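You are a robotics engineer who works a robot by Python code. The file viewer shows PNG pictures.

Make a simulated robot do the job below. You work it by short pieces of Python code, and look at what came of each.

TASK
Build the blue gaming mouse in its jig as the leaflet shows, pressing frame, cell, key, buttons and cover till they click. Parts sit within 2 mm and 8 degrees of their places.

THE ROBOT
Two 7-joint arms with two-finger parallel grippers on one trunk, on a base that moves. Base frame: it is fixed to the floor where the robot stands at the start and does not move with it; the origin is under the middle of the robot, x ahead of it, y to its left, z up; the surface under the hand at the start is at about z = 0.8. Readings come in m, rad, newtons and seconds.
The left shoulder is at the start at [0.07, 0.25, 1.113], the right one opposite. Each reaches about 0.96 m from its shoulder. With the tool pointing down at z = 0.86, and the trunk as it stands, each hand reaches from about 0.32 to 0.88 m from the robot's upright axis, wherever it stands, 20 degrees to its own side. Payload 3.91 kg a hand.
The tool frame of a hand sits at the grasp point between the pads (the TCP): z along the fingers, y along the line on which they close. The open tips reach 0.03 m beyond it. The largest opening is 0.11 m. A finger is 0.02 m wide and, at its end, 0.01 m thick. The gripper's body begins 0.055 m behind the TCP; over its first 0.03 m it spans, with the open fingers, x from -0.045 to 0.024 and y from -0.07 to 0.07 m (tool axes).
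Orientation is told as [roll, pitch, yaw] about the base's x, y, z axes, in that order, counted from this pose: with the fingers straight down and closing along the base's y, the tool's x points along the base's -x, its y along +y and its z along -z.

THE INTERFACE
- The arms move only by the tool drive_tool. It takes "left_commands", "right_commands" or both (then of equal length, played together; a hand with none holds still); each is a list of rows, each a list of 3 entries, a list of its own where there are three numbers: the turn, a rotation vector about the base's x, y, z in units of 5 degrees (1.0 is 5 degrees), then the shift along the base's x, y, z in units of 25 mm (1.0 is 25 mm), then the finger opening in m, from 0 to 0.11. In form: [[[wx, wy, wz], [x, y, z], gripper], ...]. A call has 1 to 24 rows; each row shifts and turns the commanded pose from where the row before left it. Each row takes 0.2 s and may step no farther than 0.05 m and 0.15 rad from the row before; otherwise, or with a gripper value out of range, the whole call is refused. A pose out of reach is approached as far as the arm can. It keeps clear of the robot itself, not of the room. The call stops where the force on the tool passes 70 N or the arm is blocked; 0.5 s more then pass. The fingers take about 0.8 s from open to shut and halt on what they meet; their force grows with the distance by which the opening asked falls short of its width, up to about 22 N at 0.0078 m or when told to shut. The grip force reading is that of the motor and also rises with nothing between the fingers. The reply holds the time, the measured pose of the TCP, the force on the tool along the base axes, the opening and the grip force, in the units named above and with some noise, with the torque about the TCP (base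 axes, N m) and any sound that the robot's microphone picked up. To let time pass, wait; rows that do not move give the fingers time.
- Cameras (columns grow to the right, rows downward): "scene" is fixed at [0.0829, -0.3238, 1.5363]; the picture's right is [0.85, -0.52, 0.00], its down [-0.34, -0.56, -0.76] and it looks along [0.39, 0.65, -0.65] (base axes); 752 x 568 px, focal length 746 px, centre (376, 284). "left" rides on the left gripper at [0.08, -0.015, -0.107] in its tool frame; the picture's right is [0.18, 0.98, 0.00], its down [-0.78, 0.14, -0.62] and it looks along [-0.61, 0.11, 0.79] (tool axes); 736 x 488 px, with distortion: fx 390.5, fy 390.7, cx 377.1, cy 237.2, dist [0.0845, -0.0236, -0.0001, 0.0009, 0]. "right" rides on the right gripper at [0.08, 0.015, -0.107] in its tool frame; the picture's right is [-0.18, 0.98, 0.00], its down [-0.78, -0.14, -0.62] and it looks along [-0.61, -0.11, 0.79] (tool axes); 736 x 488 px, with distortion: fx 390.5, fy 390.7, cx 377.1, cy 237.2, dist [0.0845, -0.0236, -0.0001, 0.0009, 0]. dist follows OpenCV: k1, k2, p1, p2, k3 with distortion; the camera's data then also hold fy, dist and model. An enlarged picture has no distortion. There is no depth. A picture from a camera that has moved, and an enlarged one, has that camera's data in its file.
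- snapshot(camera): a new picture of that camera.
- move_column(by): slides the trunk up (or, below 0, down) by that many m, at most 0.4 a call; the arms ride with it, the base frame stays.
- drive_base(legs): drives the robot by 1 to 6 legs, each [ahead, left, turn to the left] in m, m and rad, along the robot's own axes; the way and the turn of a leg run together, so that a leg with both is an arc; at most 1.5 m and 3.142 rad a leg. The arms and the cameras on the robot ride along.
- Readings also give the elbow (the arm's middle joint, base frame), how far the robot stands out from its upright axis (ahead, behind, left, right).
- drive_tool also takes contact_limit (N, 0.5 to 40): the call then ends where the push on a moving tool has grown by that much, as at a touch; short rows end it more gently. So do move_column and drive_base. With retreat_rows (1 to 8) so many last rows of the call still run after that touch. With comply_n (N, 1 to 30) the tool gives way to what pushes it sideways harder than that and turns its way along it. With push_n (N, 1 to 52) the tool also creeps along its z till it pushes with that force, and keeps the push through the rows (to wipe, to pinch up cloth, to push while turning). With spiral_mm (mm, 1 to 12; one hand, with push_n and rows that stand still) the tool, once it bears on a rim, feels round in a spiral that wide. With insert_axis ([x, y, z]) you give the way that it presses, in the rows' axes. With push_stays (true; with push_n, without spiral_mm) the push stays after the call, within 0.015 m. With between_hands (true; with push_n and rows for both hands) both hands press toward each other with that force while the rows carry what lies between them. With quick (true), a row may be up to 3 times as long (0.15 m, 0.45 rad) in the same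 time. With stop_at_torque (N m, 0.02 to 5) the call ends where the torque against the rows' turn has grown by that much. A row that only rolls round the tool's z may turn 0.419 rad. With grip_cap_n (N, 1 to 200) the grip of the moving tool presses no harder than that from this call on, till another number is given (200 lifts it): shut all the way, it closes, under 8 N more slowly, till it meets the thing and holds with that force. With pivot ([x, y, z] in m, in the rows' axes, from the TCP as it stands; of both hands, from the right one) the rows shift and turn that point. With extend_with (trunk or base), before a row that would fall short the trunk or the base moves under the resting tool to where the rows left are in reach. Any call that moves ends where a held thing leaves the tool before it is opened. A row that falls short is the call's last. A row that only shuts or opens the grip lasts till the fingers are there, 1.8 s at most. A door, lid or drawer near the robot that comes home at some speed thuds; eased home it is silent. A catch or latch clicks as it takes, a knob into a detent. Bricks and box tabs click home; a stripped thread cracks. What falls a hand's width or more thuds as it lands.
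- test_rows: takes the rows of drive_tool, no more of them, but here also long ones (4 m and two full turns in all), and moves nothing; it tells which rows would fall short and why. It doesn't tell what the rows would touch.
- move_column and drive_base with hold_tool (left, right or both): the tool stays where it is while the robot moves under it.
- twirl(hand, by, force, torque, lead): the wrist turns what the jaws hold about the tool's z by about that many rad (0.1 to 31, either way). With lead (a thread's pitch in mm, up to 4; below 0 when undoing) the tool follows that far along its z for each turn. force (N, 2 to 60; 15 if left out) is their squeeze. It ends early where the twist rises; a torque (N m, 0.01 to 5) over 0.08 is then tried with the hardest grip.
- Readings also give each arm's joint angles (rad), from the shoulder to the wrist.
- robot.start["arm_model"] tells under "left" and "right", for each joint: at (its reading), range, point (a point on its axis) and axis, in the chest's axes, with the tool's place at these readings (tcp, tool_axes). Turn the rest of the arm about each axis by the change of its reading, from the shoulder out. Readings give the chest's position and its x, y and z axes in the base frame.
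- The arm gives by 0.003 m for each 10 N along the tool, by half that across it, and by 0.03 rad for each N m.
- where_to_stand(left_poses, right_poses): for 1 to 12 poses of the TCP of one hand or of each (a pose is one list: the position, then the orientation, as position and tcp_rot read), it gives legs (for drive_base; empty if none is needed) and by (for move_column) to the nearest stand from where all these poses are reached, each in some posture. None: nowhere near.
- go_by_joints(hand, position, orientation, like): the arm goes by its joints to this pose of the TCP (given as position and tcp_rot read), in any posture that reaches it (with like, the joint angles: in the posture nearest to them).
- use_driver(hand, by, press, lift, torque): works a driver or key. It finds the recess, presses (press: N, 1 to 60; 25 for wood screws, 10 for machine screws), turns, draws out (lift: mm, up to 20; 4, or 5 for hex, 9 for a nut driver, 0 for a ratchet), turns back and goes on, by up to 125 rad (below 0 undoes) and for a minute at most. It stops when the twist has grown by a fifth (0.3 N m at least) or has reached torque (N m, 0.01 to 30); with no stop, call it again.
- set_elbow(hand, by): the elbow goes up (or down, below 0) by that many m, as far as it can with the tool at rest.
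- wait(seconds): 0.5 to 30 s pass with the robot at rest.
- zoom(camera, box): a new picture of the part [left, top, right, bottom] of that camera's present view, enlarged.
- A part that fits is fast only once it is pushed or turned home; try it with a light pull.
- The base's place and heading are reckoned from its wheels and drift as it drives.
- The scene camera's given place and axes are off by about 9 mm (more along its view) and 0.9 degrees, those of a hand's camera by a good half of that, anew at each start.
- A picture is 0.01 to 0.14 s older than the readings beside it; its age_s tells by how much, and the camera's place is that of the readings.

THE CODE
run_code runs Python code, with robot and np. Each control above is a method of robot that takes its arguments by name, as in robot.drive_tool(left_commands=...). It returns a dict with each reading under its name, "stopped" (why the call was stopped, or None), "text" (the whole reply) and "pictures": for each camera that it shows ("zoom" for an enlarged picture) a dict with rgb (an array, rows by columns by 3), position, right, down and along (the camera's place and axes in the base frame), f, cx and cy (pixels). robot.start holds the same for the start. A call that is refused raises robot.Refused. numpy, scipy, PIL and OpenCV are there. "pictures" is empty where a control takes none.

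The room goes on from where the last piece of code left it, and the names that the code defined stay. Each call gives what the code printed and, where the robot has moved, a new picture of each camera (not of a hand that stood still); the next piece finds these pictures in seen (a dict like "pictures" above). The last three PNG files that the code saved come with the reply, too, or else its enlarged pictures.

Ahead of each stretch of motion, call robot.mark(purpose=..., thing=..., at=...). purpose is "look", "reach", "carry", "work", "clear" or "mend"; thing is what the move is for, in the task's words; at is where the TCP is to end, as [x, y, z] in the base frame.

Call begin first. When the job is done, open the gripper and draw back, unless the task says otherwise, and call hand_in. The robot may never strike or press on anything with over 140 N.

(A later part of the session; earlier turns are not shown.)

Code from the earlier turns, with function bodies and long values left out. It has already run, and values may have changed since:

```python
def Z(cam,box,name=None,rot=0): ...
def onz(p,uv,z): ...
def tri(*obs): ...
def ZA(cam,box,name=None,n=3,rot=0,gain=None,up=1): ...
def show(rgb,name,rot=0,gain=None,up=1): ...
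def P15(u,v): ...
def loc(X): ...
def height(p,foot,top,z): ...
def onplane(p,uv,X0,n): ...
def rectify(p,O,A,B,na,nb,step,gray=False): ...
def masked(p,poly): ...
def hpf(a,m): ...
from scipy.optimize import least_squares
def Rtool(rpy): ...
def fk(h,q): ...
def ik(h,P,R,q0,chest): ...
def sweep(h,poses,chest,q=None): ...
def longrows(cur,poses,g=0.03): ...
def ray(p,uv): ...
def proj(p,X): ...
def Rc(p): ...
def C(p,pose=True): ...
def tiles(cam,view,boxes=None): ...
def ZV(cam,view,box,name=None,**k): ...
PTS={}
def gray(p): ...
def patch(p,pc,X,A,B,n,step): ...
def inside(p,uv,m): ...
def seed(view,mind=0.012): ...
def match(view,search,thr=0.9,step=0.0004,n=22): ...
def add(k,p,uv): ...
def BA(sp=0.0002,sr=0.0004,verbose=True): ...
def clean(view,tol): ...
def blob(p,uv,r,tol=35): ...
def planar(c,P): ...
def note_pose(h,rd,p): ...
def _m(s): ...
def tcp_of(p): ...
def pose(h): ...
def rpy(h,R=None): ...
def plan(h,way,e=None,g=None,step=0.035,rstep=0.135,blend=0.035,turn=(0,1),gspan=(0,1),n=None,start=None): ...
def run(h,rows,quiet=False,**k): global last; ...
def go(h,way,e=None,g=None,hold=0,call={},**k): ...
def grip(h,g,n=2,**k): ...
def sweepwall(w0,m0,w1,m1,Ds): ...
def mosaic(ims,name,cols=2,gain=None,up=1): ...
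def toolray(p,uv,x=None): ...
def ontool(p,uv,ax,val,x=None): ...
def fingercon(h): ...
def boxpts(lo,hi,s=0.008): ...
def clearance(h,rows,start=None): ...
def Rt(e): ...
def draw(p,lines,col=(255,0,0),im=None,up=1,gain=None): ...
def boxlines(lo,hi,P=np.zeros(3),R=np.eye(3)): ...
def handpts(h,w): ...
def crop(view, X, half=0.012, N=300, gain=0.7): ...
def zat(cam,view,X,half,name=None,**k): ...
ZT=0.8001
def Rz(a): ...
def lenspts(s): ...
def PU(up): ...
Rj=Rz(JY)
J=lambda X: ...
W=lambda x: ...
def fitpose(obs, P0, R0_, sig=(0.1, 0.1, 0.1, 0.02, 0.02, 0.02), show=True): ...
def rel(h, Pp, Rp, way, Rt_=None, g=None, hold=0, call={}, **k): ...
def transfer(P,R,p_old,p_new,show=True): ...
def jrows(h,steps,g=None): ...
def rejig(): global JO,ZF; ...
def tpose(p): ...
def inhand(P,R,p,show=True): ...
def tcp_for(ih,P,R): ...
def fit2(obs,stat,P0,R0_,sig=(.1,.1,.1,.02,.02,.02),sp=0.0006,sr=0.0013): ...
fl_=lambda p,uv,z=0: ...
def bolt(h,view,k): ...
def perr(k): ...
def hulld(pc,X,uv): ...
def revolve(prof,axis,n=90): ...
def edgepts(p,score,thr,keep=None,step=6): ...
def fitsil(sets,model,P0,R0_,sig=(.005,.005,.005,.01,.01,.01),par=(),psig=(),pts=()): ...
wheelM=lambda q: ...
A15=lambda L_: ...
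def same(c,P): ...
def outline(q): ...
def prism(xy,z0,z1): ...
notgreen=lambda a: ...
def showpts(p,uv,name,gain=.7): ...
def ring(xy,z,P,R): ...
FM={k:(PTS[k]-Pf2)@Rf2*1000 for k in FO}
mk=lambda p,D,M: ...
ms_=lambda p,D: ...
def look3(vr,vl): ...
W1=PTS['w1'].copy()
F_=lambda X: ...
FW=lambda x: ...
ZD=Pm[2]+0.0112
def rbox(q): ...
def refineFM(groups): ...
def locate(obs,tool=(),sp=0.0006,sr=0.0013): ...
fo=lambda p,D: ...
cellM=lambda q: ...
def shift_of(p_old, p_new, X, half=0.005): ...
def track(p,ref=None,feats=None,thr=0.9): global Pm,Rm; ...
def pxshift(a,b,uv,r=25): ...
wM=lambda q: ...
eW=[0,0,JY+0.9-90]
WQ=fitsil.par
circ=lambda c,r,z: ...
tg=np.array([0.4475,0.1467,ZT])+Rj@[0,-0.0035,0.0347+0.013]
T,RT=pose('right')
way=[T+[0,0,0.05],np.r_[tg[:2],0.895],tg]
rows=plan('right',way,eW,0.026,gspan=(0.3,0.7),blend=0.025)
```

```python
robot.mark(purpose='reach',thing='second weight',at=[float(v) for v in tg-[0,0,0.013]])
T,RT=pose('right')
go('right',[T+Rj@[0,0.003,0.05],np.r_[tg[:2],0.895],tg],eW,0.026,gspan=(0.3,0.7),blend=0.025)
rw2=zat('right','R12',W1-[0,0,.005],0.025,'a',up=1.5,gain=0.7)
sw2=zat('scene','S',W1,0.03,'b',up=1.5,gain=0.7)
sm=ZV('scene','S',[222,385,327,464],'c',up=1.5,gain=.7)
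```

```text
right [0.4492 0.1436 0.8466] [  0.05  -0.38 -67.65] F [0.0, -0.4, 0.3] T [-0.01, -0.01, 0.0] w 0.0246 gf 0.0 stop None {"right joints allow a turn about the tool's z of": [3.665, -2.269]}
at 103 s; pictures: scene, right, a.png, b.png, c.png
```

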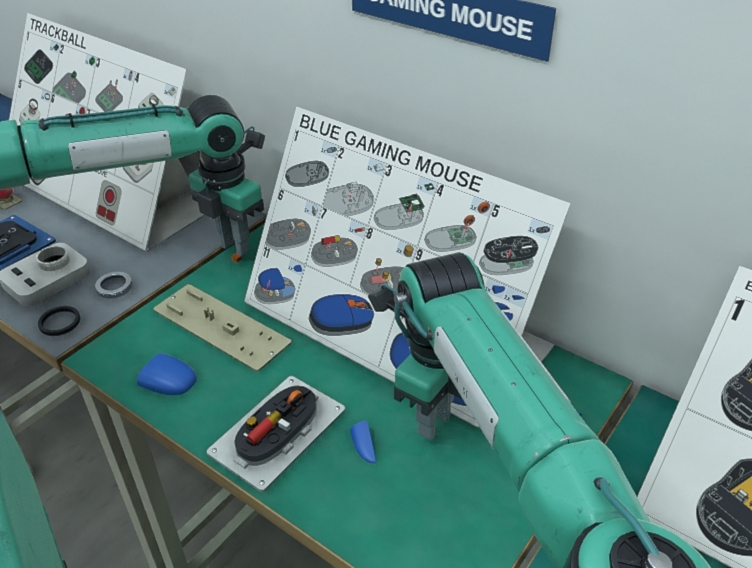

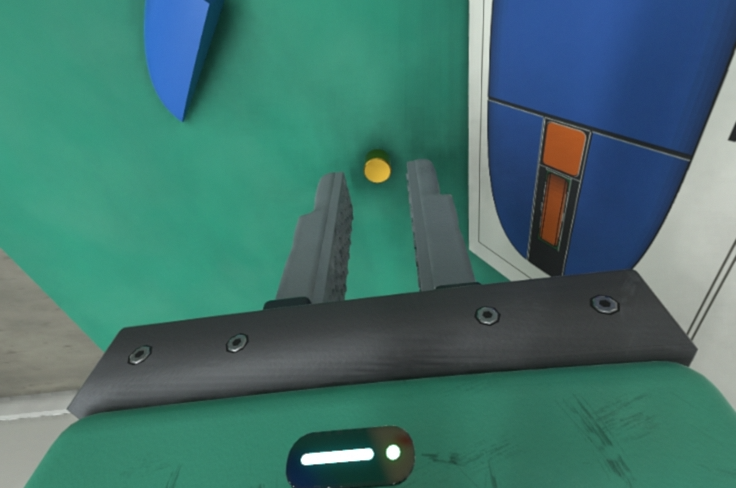

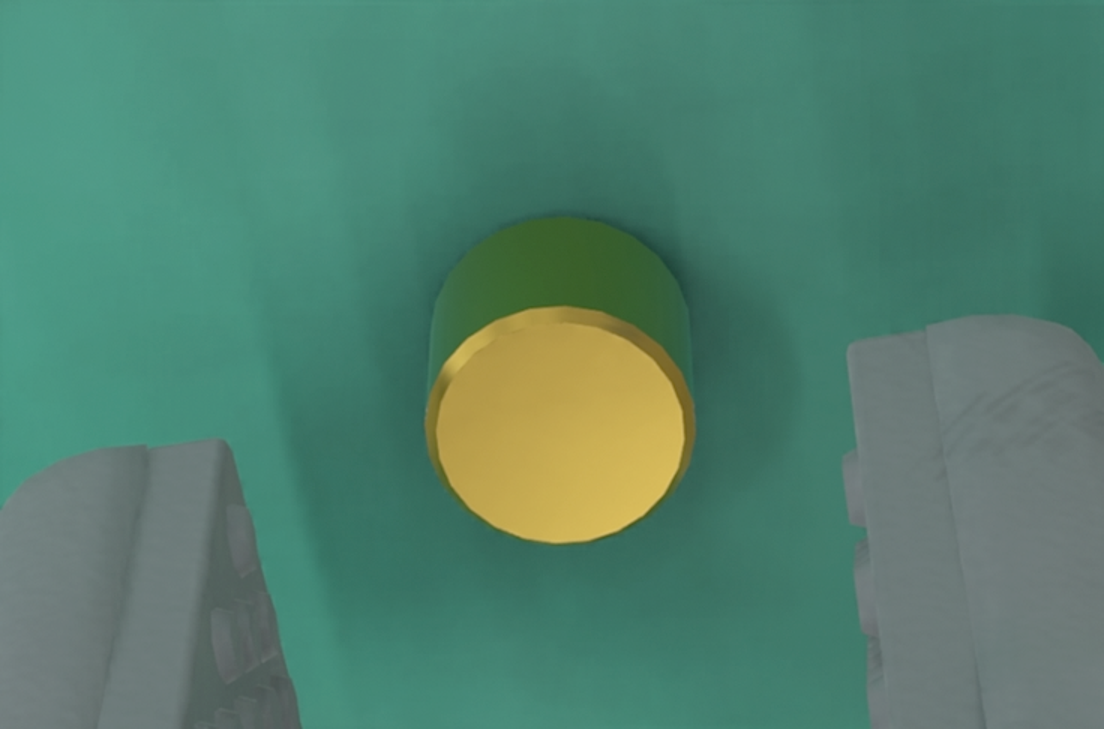

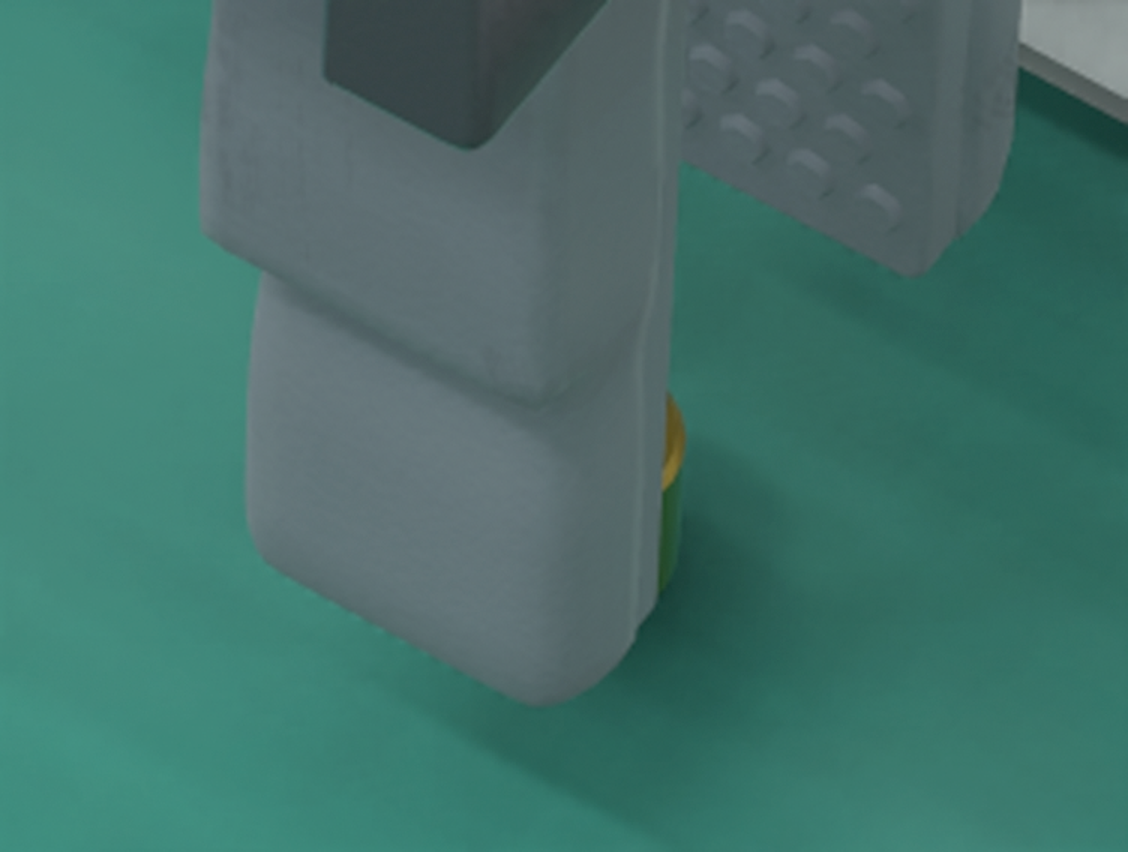

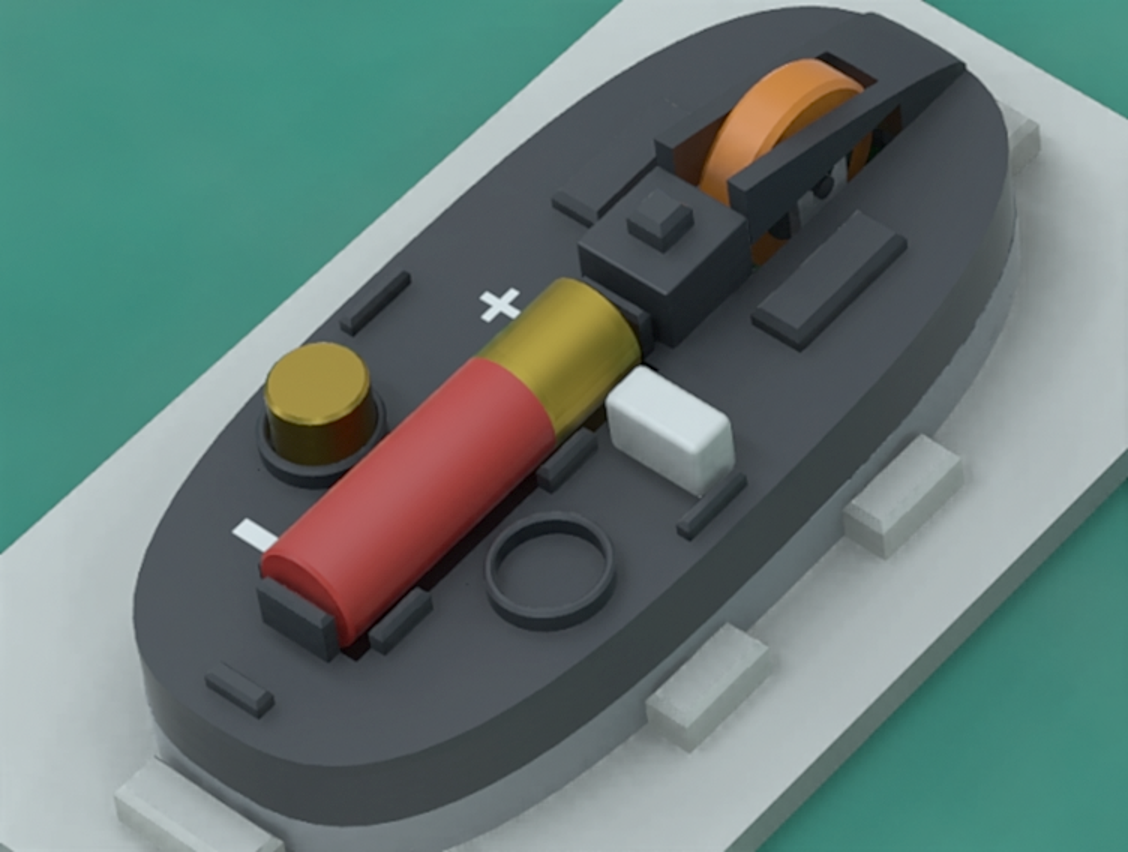

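```python
track(sm)
uv=A15([(560,216),(510,226),(465,252),(436,298),(428,370),(426,425),(437,475),(475,522),(520,541),(565,545),(610,536),(655,508),(685,466),(695,420),(691,350),(683,290),(655,252),(610,224)])
Pw,Rw=fitsil([(rw2,uv)],wM,np.r_[W1[:2],ZT],np.eye(3),sig=(.001,.001,.001,.01,.01,.001),par=WQ,psig=(.02,.05))
T,RT=tpose(rw2);print(Pw,(T-Pw)@Rj*1000)
rb1=ZV('right','R12',[90,0,290,133],'a',up=1.5,gain=.7)
sb1=zat('scene','S',[0.378,0.175,0.808],0.04,'b',up=1.5,gain=.7)
scv=ZV('scene','S',[120,340,212,409],'c',up=1.5,gain=.7)
sb2=zat('scene','S',[0.60,0.08,0.808],0.045,None)
rlf=ZV('right','R12',[460,80,736,290],None)
```

```text
mouse [-17.18  -0.47   6.4 ] 1.0 n 9 res 0.12
sil J [  95.29 -158.41   -5.65] rpy [  0.    -0.   -21.12] par [5.89 9.35] n 18 med/max [0.04 0.14]
[0.4477 0.1475 0.8012] [-0.0307 -4.206  45.3733]
at 103 s; pictures: a.png, b.png, c.png
```

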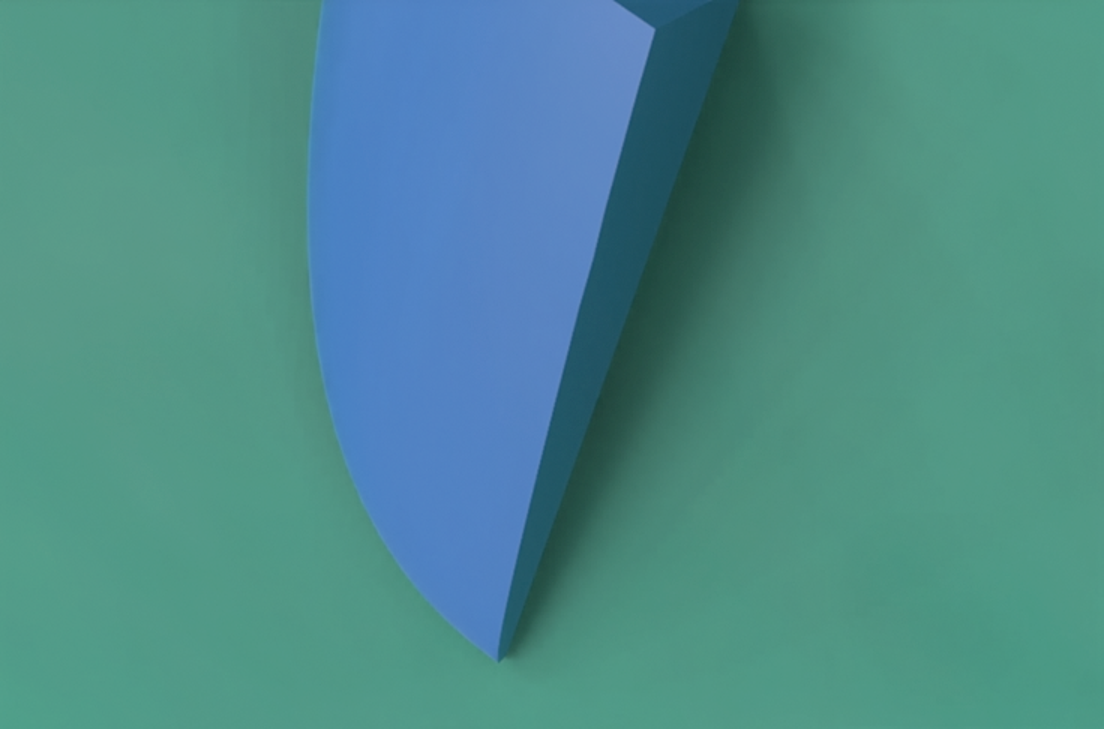

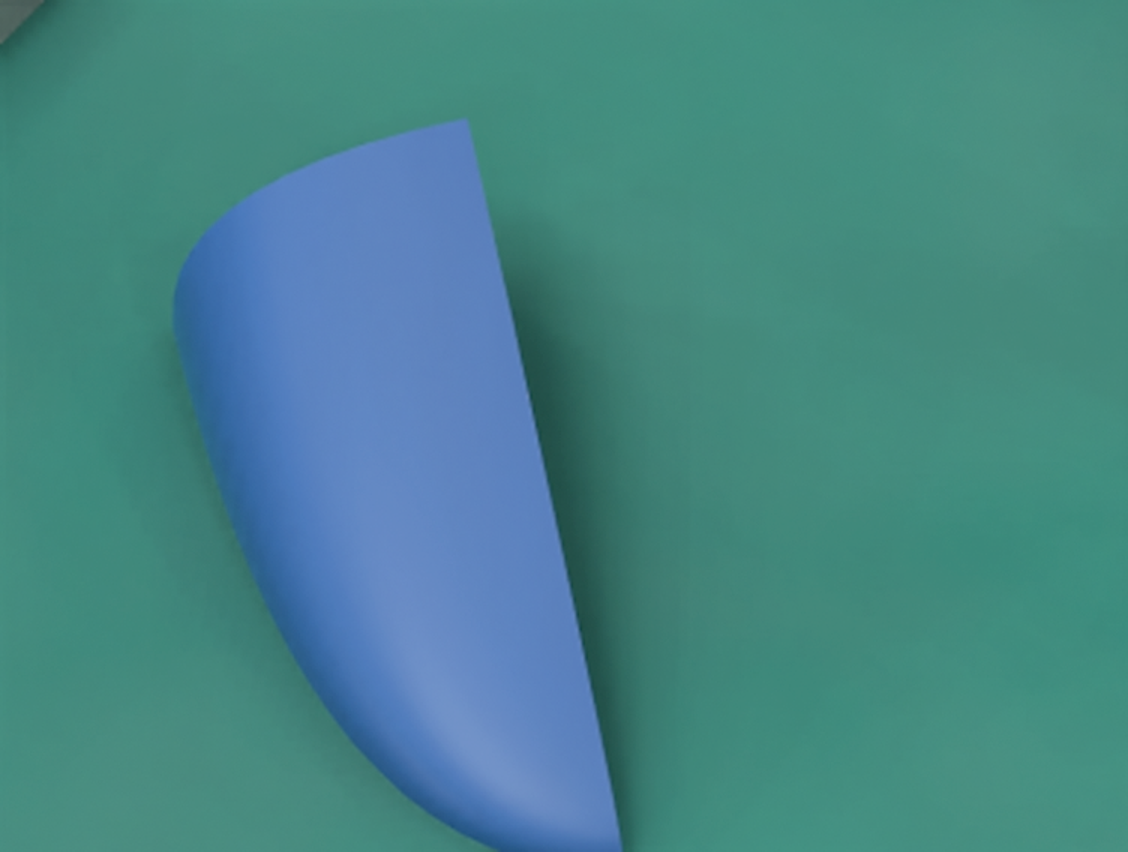

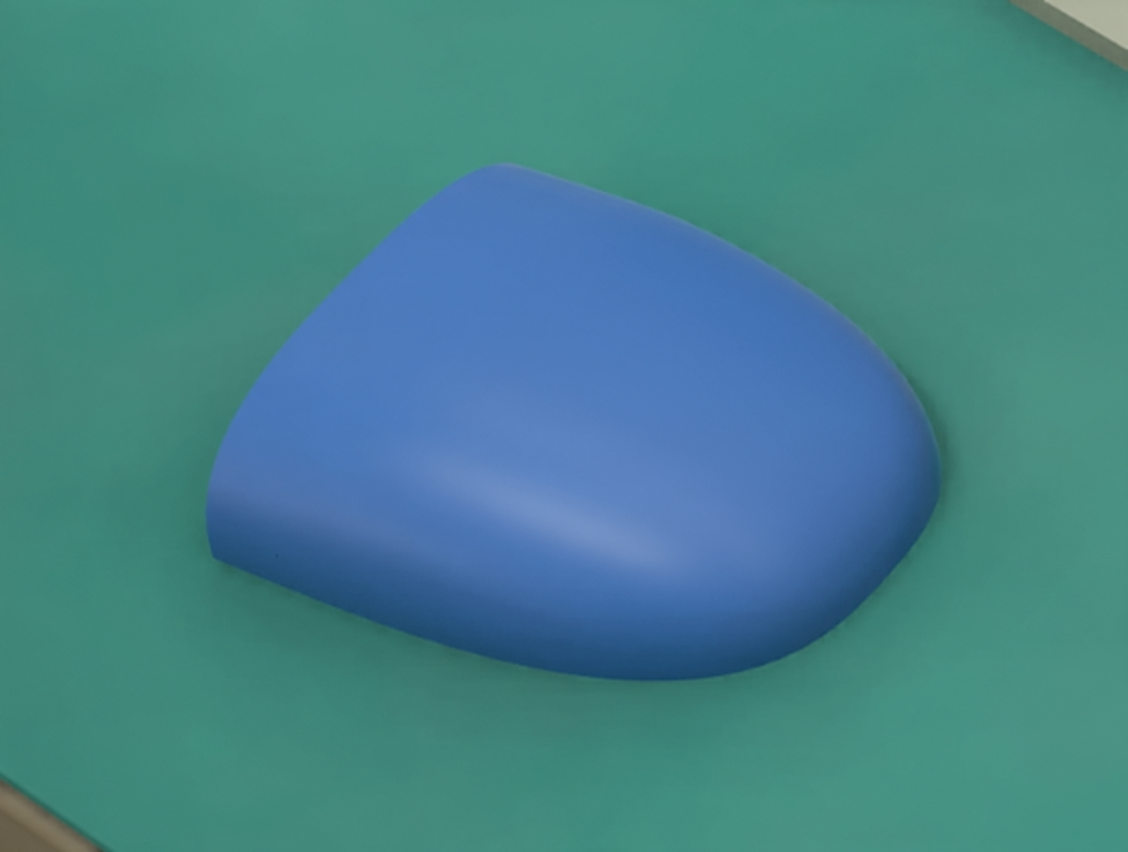

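```python
sb1=zat('scene','S',[0.375,0.168,0.806],0.046,None)
run('right',jrows('right',[(0,0.4,-7),(0,0.1,-4.1)],0.02))
grip('right',0.0,1,grip_cap_n=12)
rw3=zat('right','R13',Pw+[0,0,.005],0.025,'a',up=1.5,gain=0.7)
sw3=zat('scene','S',Pw+[0,0,.005],0.03,'b',up=1.5,gain=0.7)
```

```text
right [0.4487 0.1449 0.8351] [  0.37  -0.06 -67.77] F [0.1, -0.2, 0.3] T [-0.02, 0.0, -0.04] w 0.0196 gf 0.1 stop None {"right joints allow a turn about the tool's z of": [3.665, -2.269]}
right [0.4483 0.1454 0.8355] [  0.04  -0.18 -67.77] F [0.0, 0.5, 0.3] T [0.04, 0.0, -0.01] w 0.0111 gf 10.8 stop None {'left_mean force': [-0.04, 0.06, -0.03], 'right_mean force': [0.09, -0.01, 0.0], "right joints allow a turn about the tool's z of": [3.665, -2.269]}
at 105 s; pictures: scene, right, a.png, b.png
```

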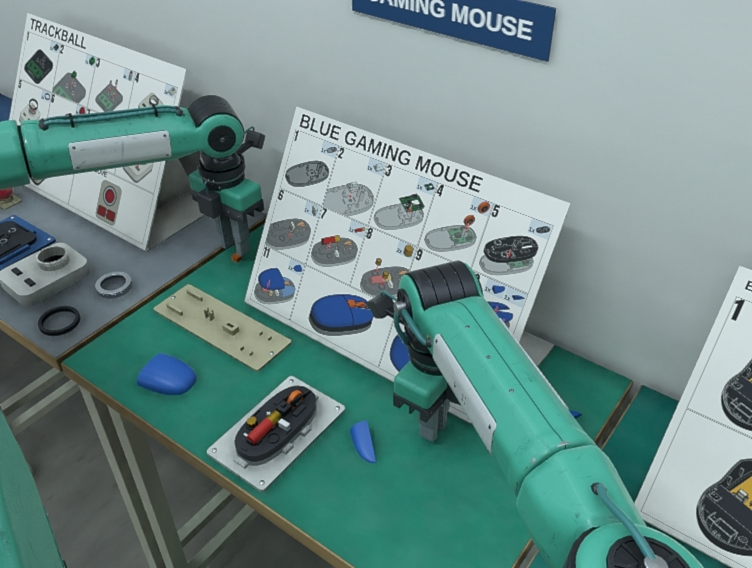

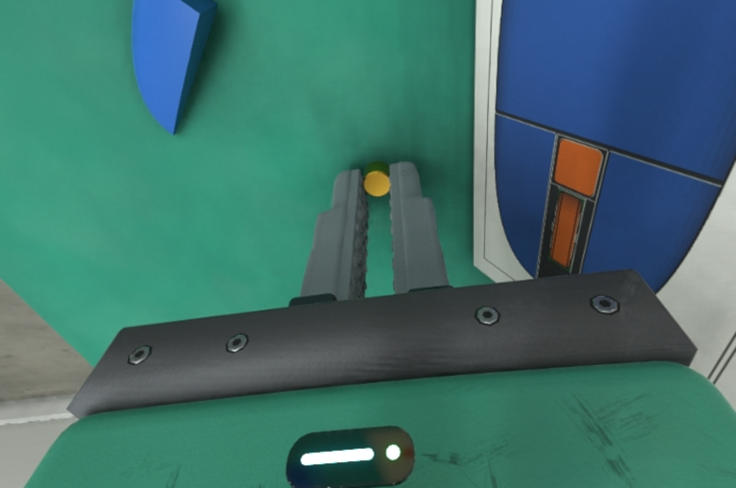

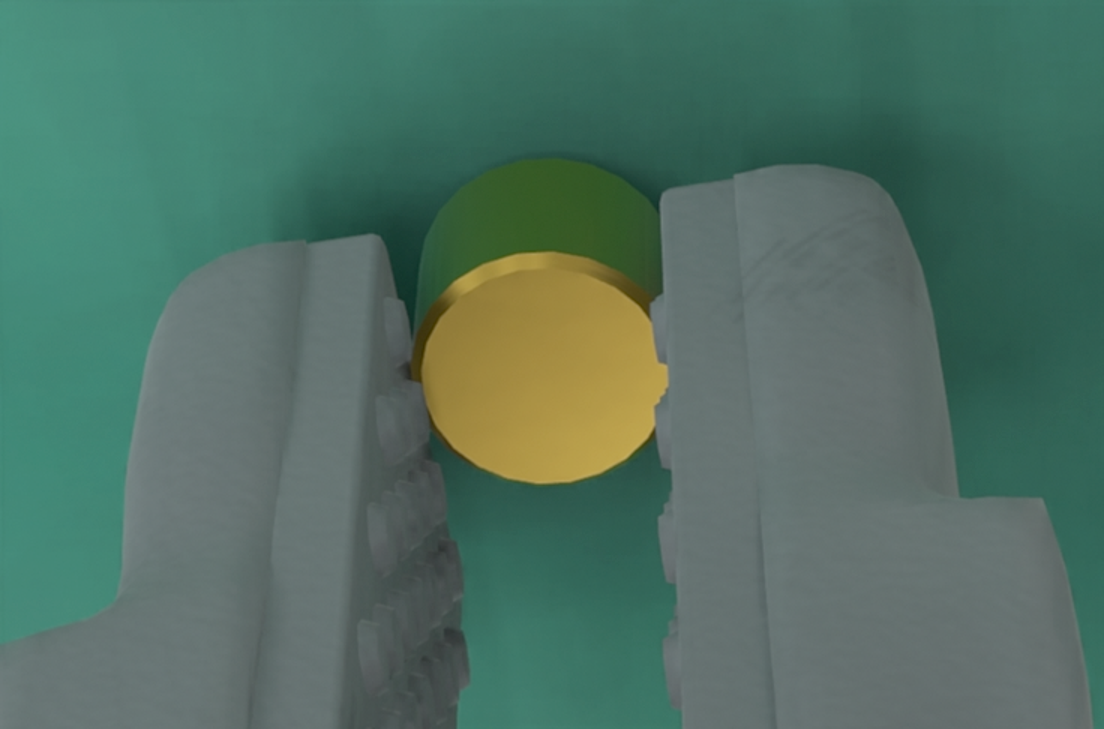

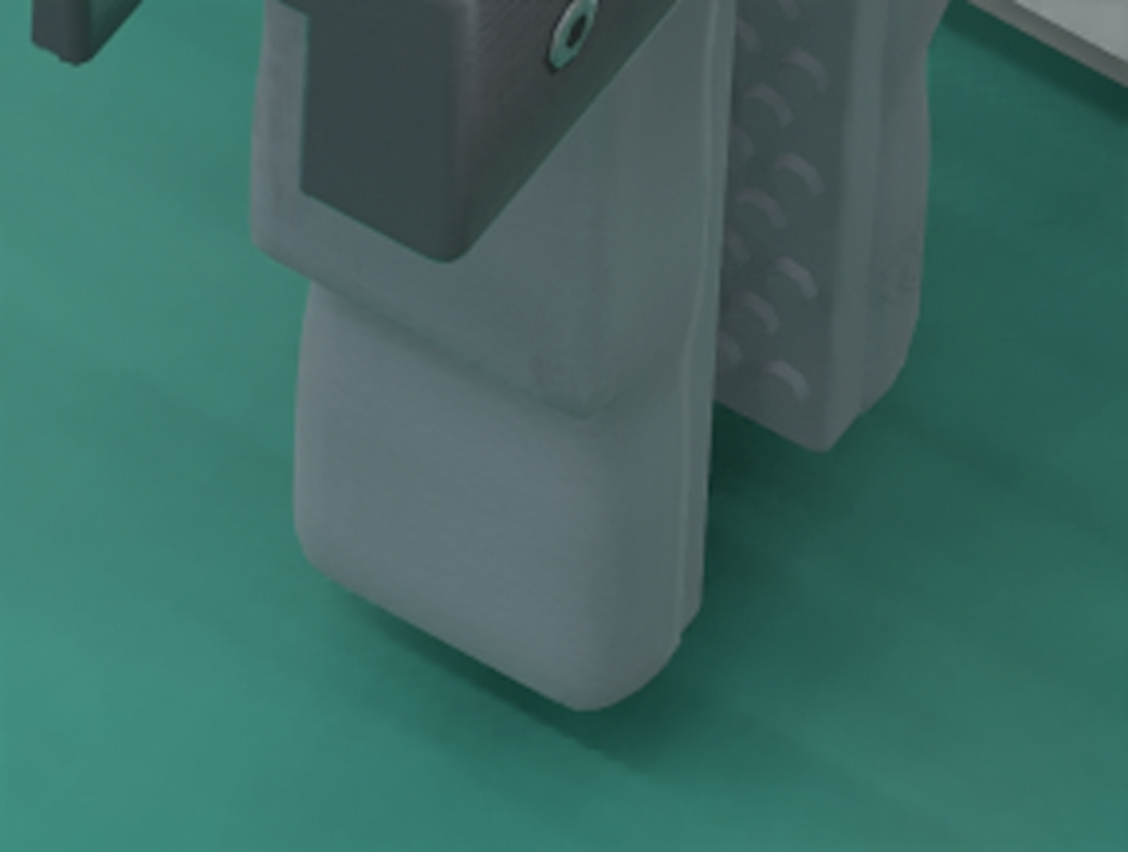

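```python
rb1b=ZV('right','R13',[70,0,290,146],None)
uv=A15([(545,158),(490,170),(445,203),(422,250),(413,340),(450,450),(490,475),(545,485),(600,475),(640,450),(600,168),(640,193)])
Pw,Rw=fitsil([(rw3,uv)],wM,np.r_[Pw[:2],ZT],np.eye(3),sig=(.001,.001,.001,.01,.01,.0006),par=WQ,psig=(.02,.05))
ihw=inhand(Pw,Rw,rw3)
TW=FW([-25.03,-17.45,11.2])
robot.mark(purpose='carry',thing='second weight',at=[float(v) for v in tcp_for(ihw,TW,Rw)[0]])
T,RT=tpose(rw3);tg=tcp_for(ihw,TW+[0,0,0.008],Rw)[0]
go('right',[T+[0,0,0.045],tg+[0,0,0.02],tg],eW,blend=0.02)
rw4=zat('right','R14',FW([-15,-12,15]),0.04,'a',up=1.5,gain=0.7)
sw4=zat('scene','S',FW([-20,-12,15]),0.033,'b',up=1.5,gain=0.7)
```

```text
sil J [  95.06 -156.91   -6.64] rpy [  0.    -0.   -21.12] par [5.88 9.35] n 12 med/max [0.03 0.07]
in hand [ 3.79  0.06 35.27] [ 0.15  0.1  67.77]
right [0.2707 0.2246 0.87  ] [ -0.15   0.11 -67.83] F [-0.6, 0.9, 0.5] T [-0.02, -0.01, 0.0] w 0.0111 gf 10.4 stop None {"right joints allow a turn about the tool's z of": [3.316, -2.793]}
at 107 s; pictures: scene, right, a.png, b.png
```

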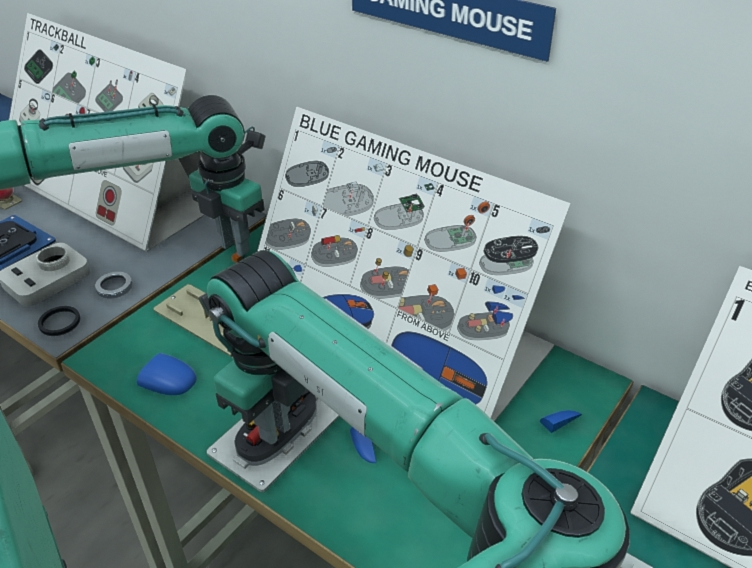

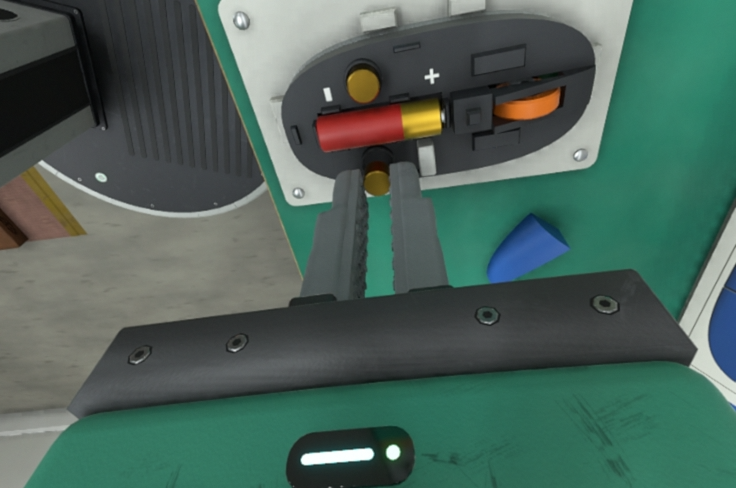

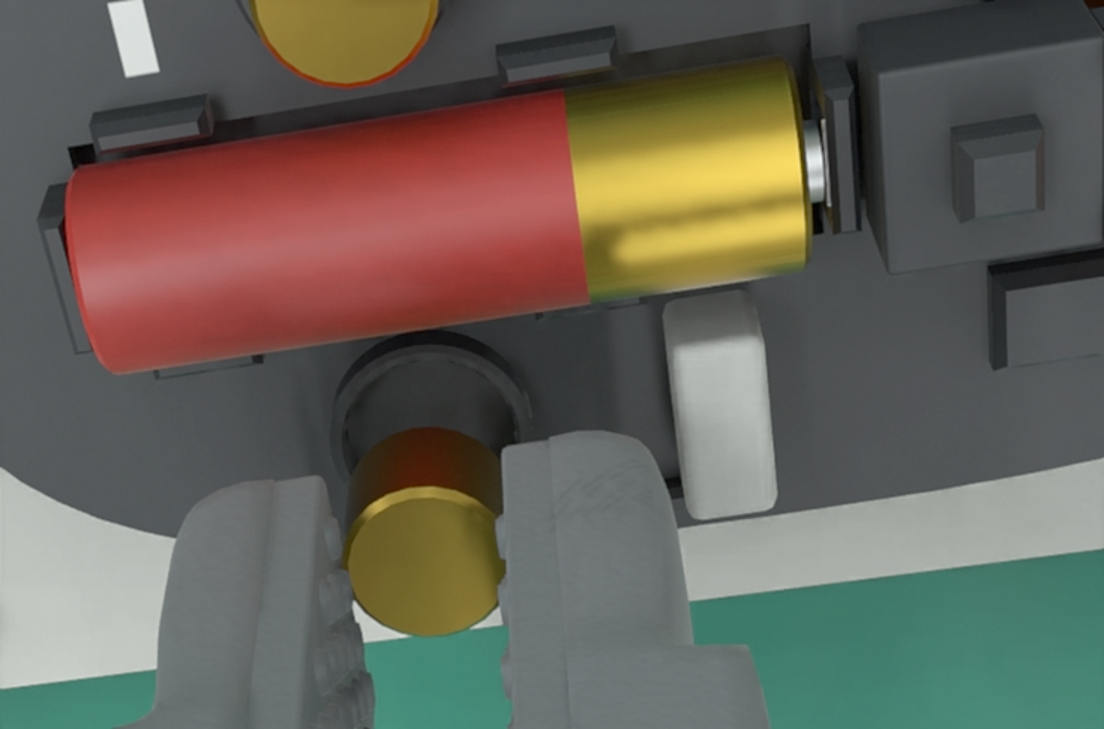

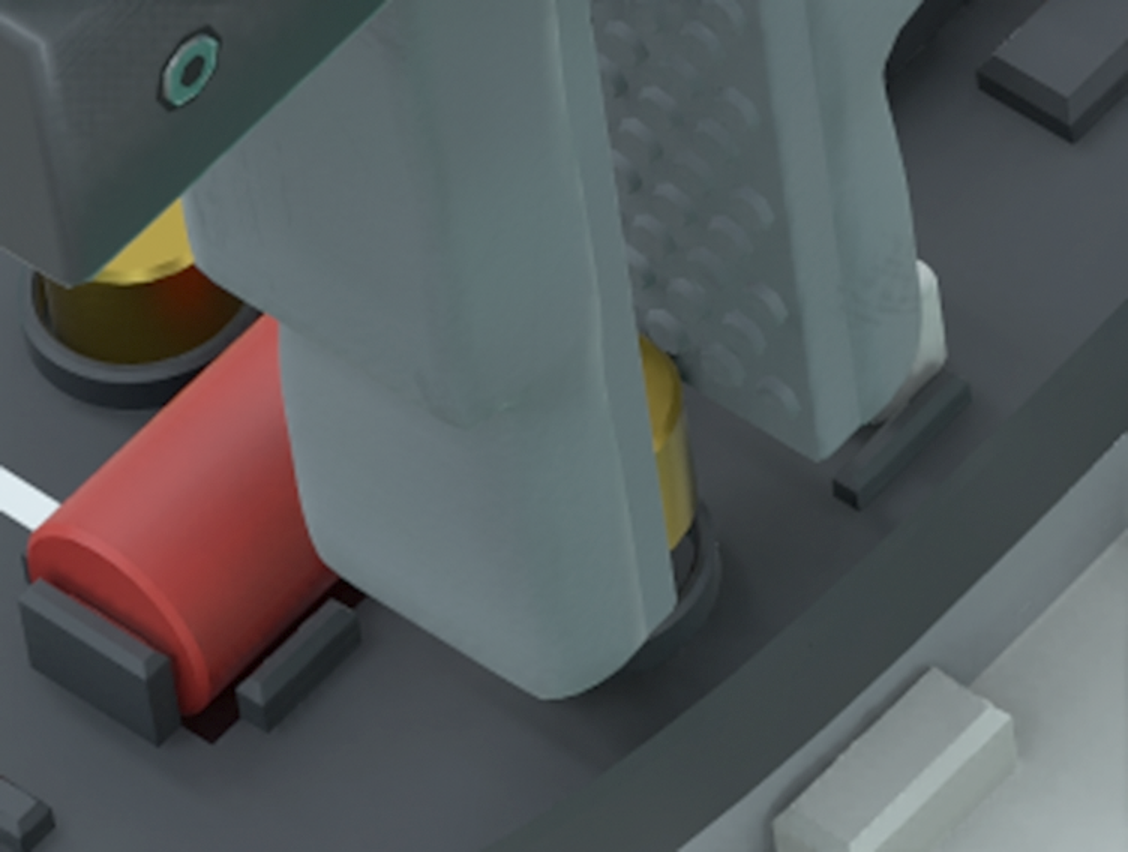

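```python
rw4b=ZV('right','R14',[270,10,610,236],'a',up=1.5,gain=.7)
rb1c=ZV('right','R14',[455,195,600,291],'b',up=1.5,gain=.7)
rtw=ZV('right','R14',[435,40,610,156],'c',up=1.5,gain=.6)
locate(fo(rw4,{'trFL':(808,25),'peg':(1003,183),'trRL':(68,148)}),tool=[(sw4,P15(820,462),(-9.7,6.15,30))])
P2,R2=transfer(Pw,Rw,rw3,rw4);print(F_(P2))
for k in ['plus','minus','padL','padLr']: print(k,(proj(C(rw4b),FW(FM[k]))[0]+.5)*1.5-.5)
for k in ['boltFR','boltRR']: print(k,(proj(C(rw4b),PTS[k])[0]+.5)*1.5-.5)
```

```text
R14 [-0.18 -0.17  0.06  0.14  0.42  0.26] res [0.36 0.35 0.08 0.39]
carried J [-42.18 -19.42  27.89] rpy [  0.19   0.28 -21.19]
[-25.3  -18.53  21.51]
plus [527.6346 206.6027]
minus [190.0214 264.9885]
padL [824.2397 109.3689]
padLr [652.9013 139.8799]
boltFR [1006.9281  462.8674]
boltRR [ 93.928 582.783]
at 107 s; pictures: a.png, b.png, c.png
```

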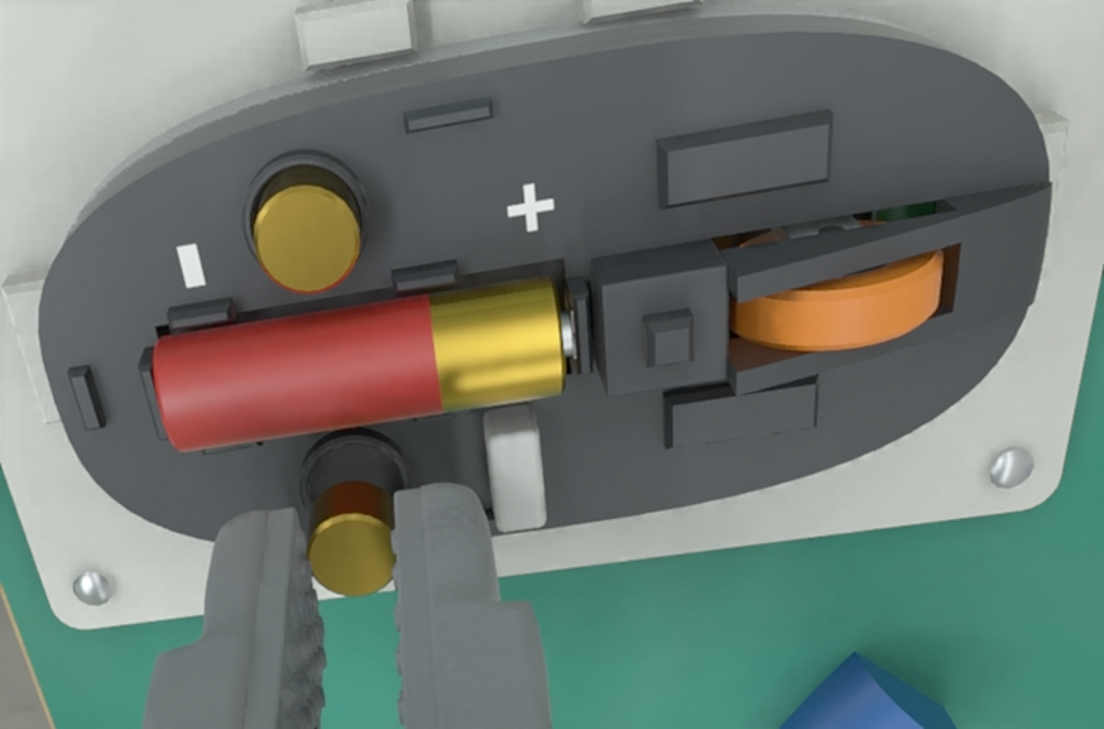

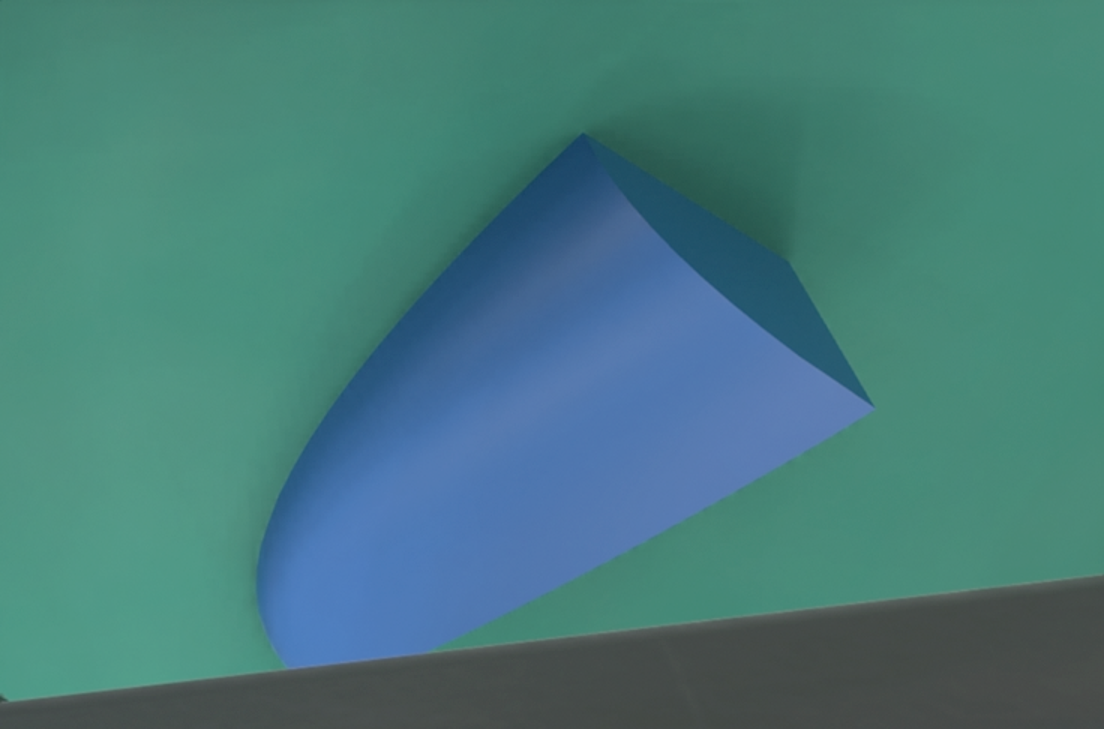

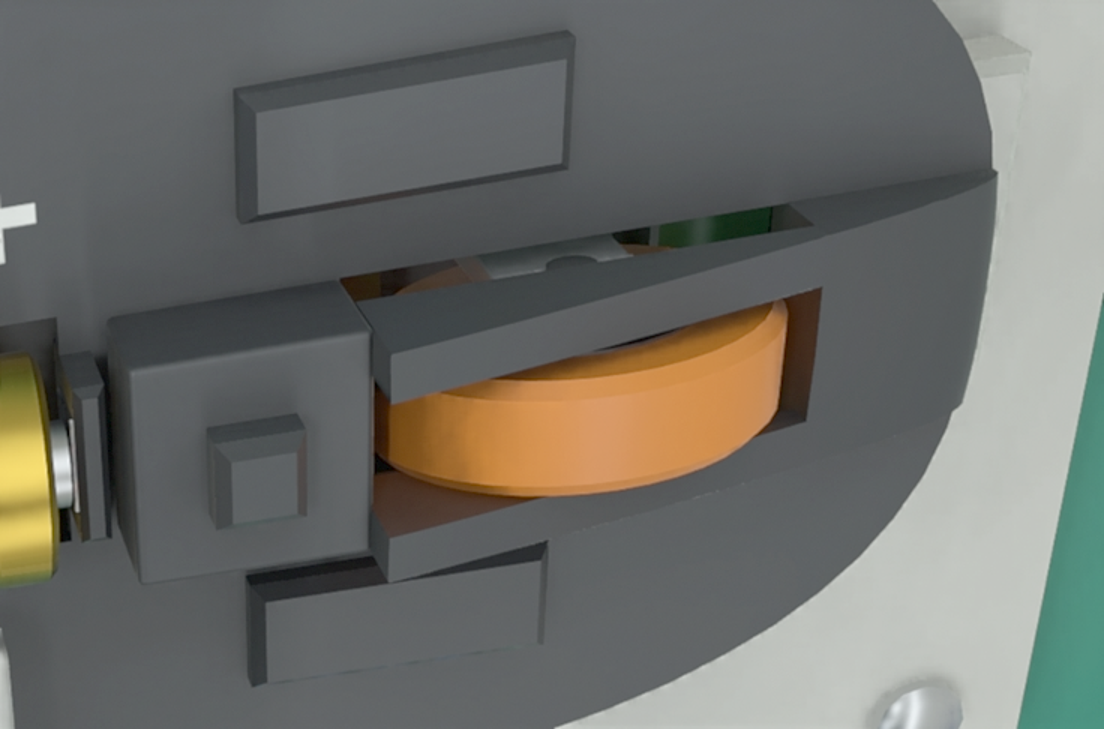

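```python
locate(fo(rw4,{'peg':(1003,183)})+fo(rw4b,{'plus':(531,207.5),'minus':(190.5,265)})+fo(rtw,{'padL':(572,31),'padLr':(234,89),'wwL':(822,288),'wwR':(805,421)}),tool=[(sw4,P15(820,462),(-9.7,6.15,30))])
P2,R2=transfer(Pw,Rw,rw3,rw4);print(F_(P2))
uv=A15([(425,428),(385,437),(356,465),(347,510),(343,555),(370,615),(400,631),(435,636),(470,627),(495,608),(465,436),(492,452)])
P3,R3=fitsil([(rw4,uv),(sw4,A15([(685,420),(691,470),(696,510),(688,532),(670,550)]))],wM,P2,R2,sig=(.003,.003,.001,.002,.002,.001),par=WQ,psig=(.02,.05));print(F_(P3))
# ring from the picture
zt=FW([0,0,13.15])[2]
pts=np.array([F_(onz(C(rw4),P15(*x),zt)) for x in [(345,430),(360,392),(390,370),(430,361),(470,368),(500,390),(517,420)]])
s=least_squares(lambda x:np.hypot(*(pts[:,:2]-x).T)-6.3,[-25,-17.4]);print(s.x,s.fun)
pts=np.array([F_(onz(C(rw4),P15(*x),ZD)) for x in [(345,375),(385,340),(430,330),(470,336),(500,355),(520,380)]])
s=least_squares(lambda x:np.hypot(*(pts[:,:2]-x[:2]).T)-x[2],[-25,-17.4,7]);print(s.x,s.fun)
```

```text
R14 [-0.79 -0.98 -1.8   0.2   0.09  0.87] res [0.67 0.16 0.05 0.33 0.04 0.14 0.13 0.44]
carried J [-42.34 -19.61  27.26] rpy [  0.13   0.37 -21.13]
[-25.47 -18.71  20.87]
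sil J [-42.42 -20.14  26.28] rpy [  0.14   0.37 -21.13] par [5.88 9.35] n 17 med/max [0.06 0.2 ]
[-25.56 -19.24  19.89]
[-25.1082 -17.747 ] [ 0.1394  0.1268 -0.0497 -0.1145 -0.0027  0.0506  0.1823]
[-25.0826 -17.41     7.3933] [ 0.013  -0.0129 -0.0372  0.0588 -0.0089 -0.0129]
at 107 s; pictures: none, as the robot has not moved
```

```python
run('right',jrows('right',[(0.35,1.1,-3),(0.05,0.3,-3)]))
rw5=zat('right','R15',FW([-20,-12,13]),0.024,'a',up=1.5,gain=0.6)
sw5=zat('scene','S',FW([-20,-12,15]),0.033,'b',up=1.5,gain=0.6)
rw5b=ZV('right','R15',[270,10,610,236],'c',up=1.5,gain=.7)
```

```text
right [0.2702 0.2264 0.8617] [ -0.21   0.18 -67.77] F [0.2, 0.2, -0.7] T [0.03, 0.01, 0.02] w 0.0111 gf 11.1 stop None {"right joints allow a turn about the tool's z of": [3.316, -2.793]}
at 108 s; pictures: scene, right, a.png, b.png, c.png
```

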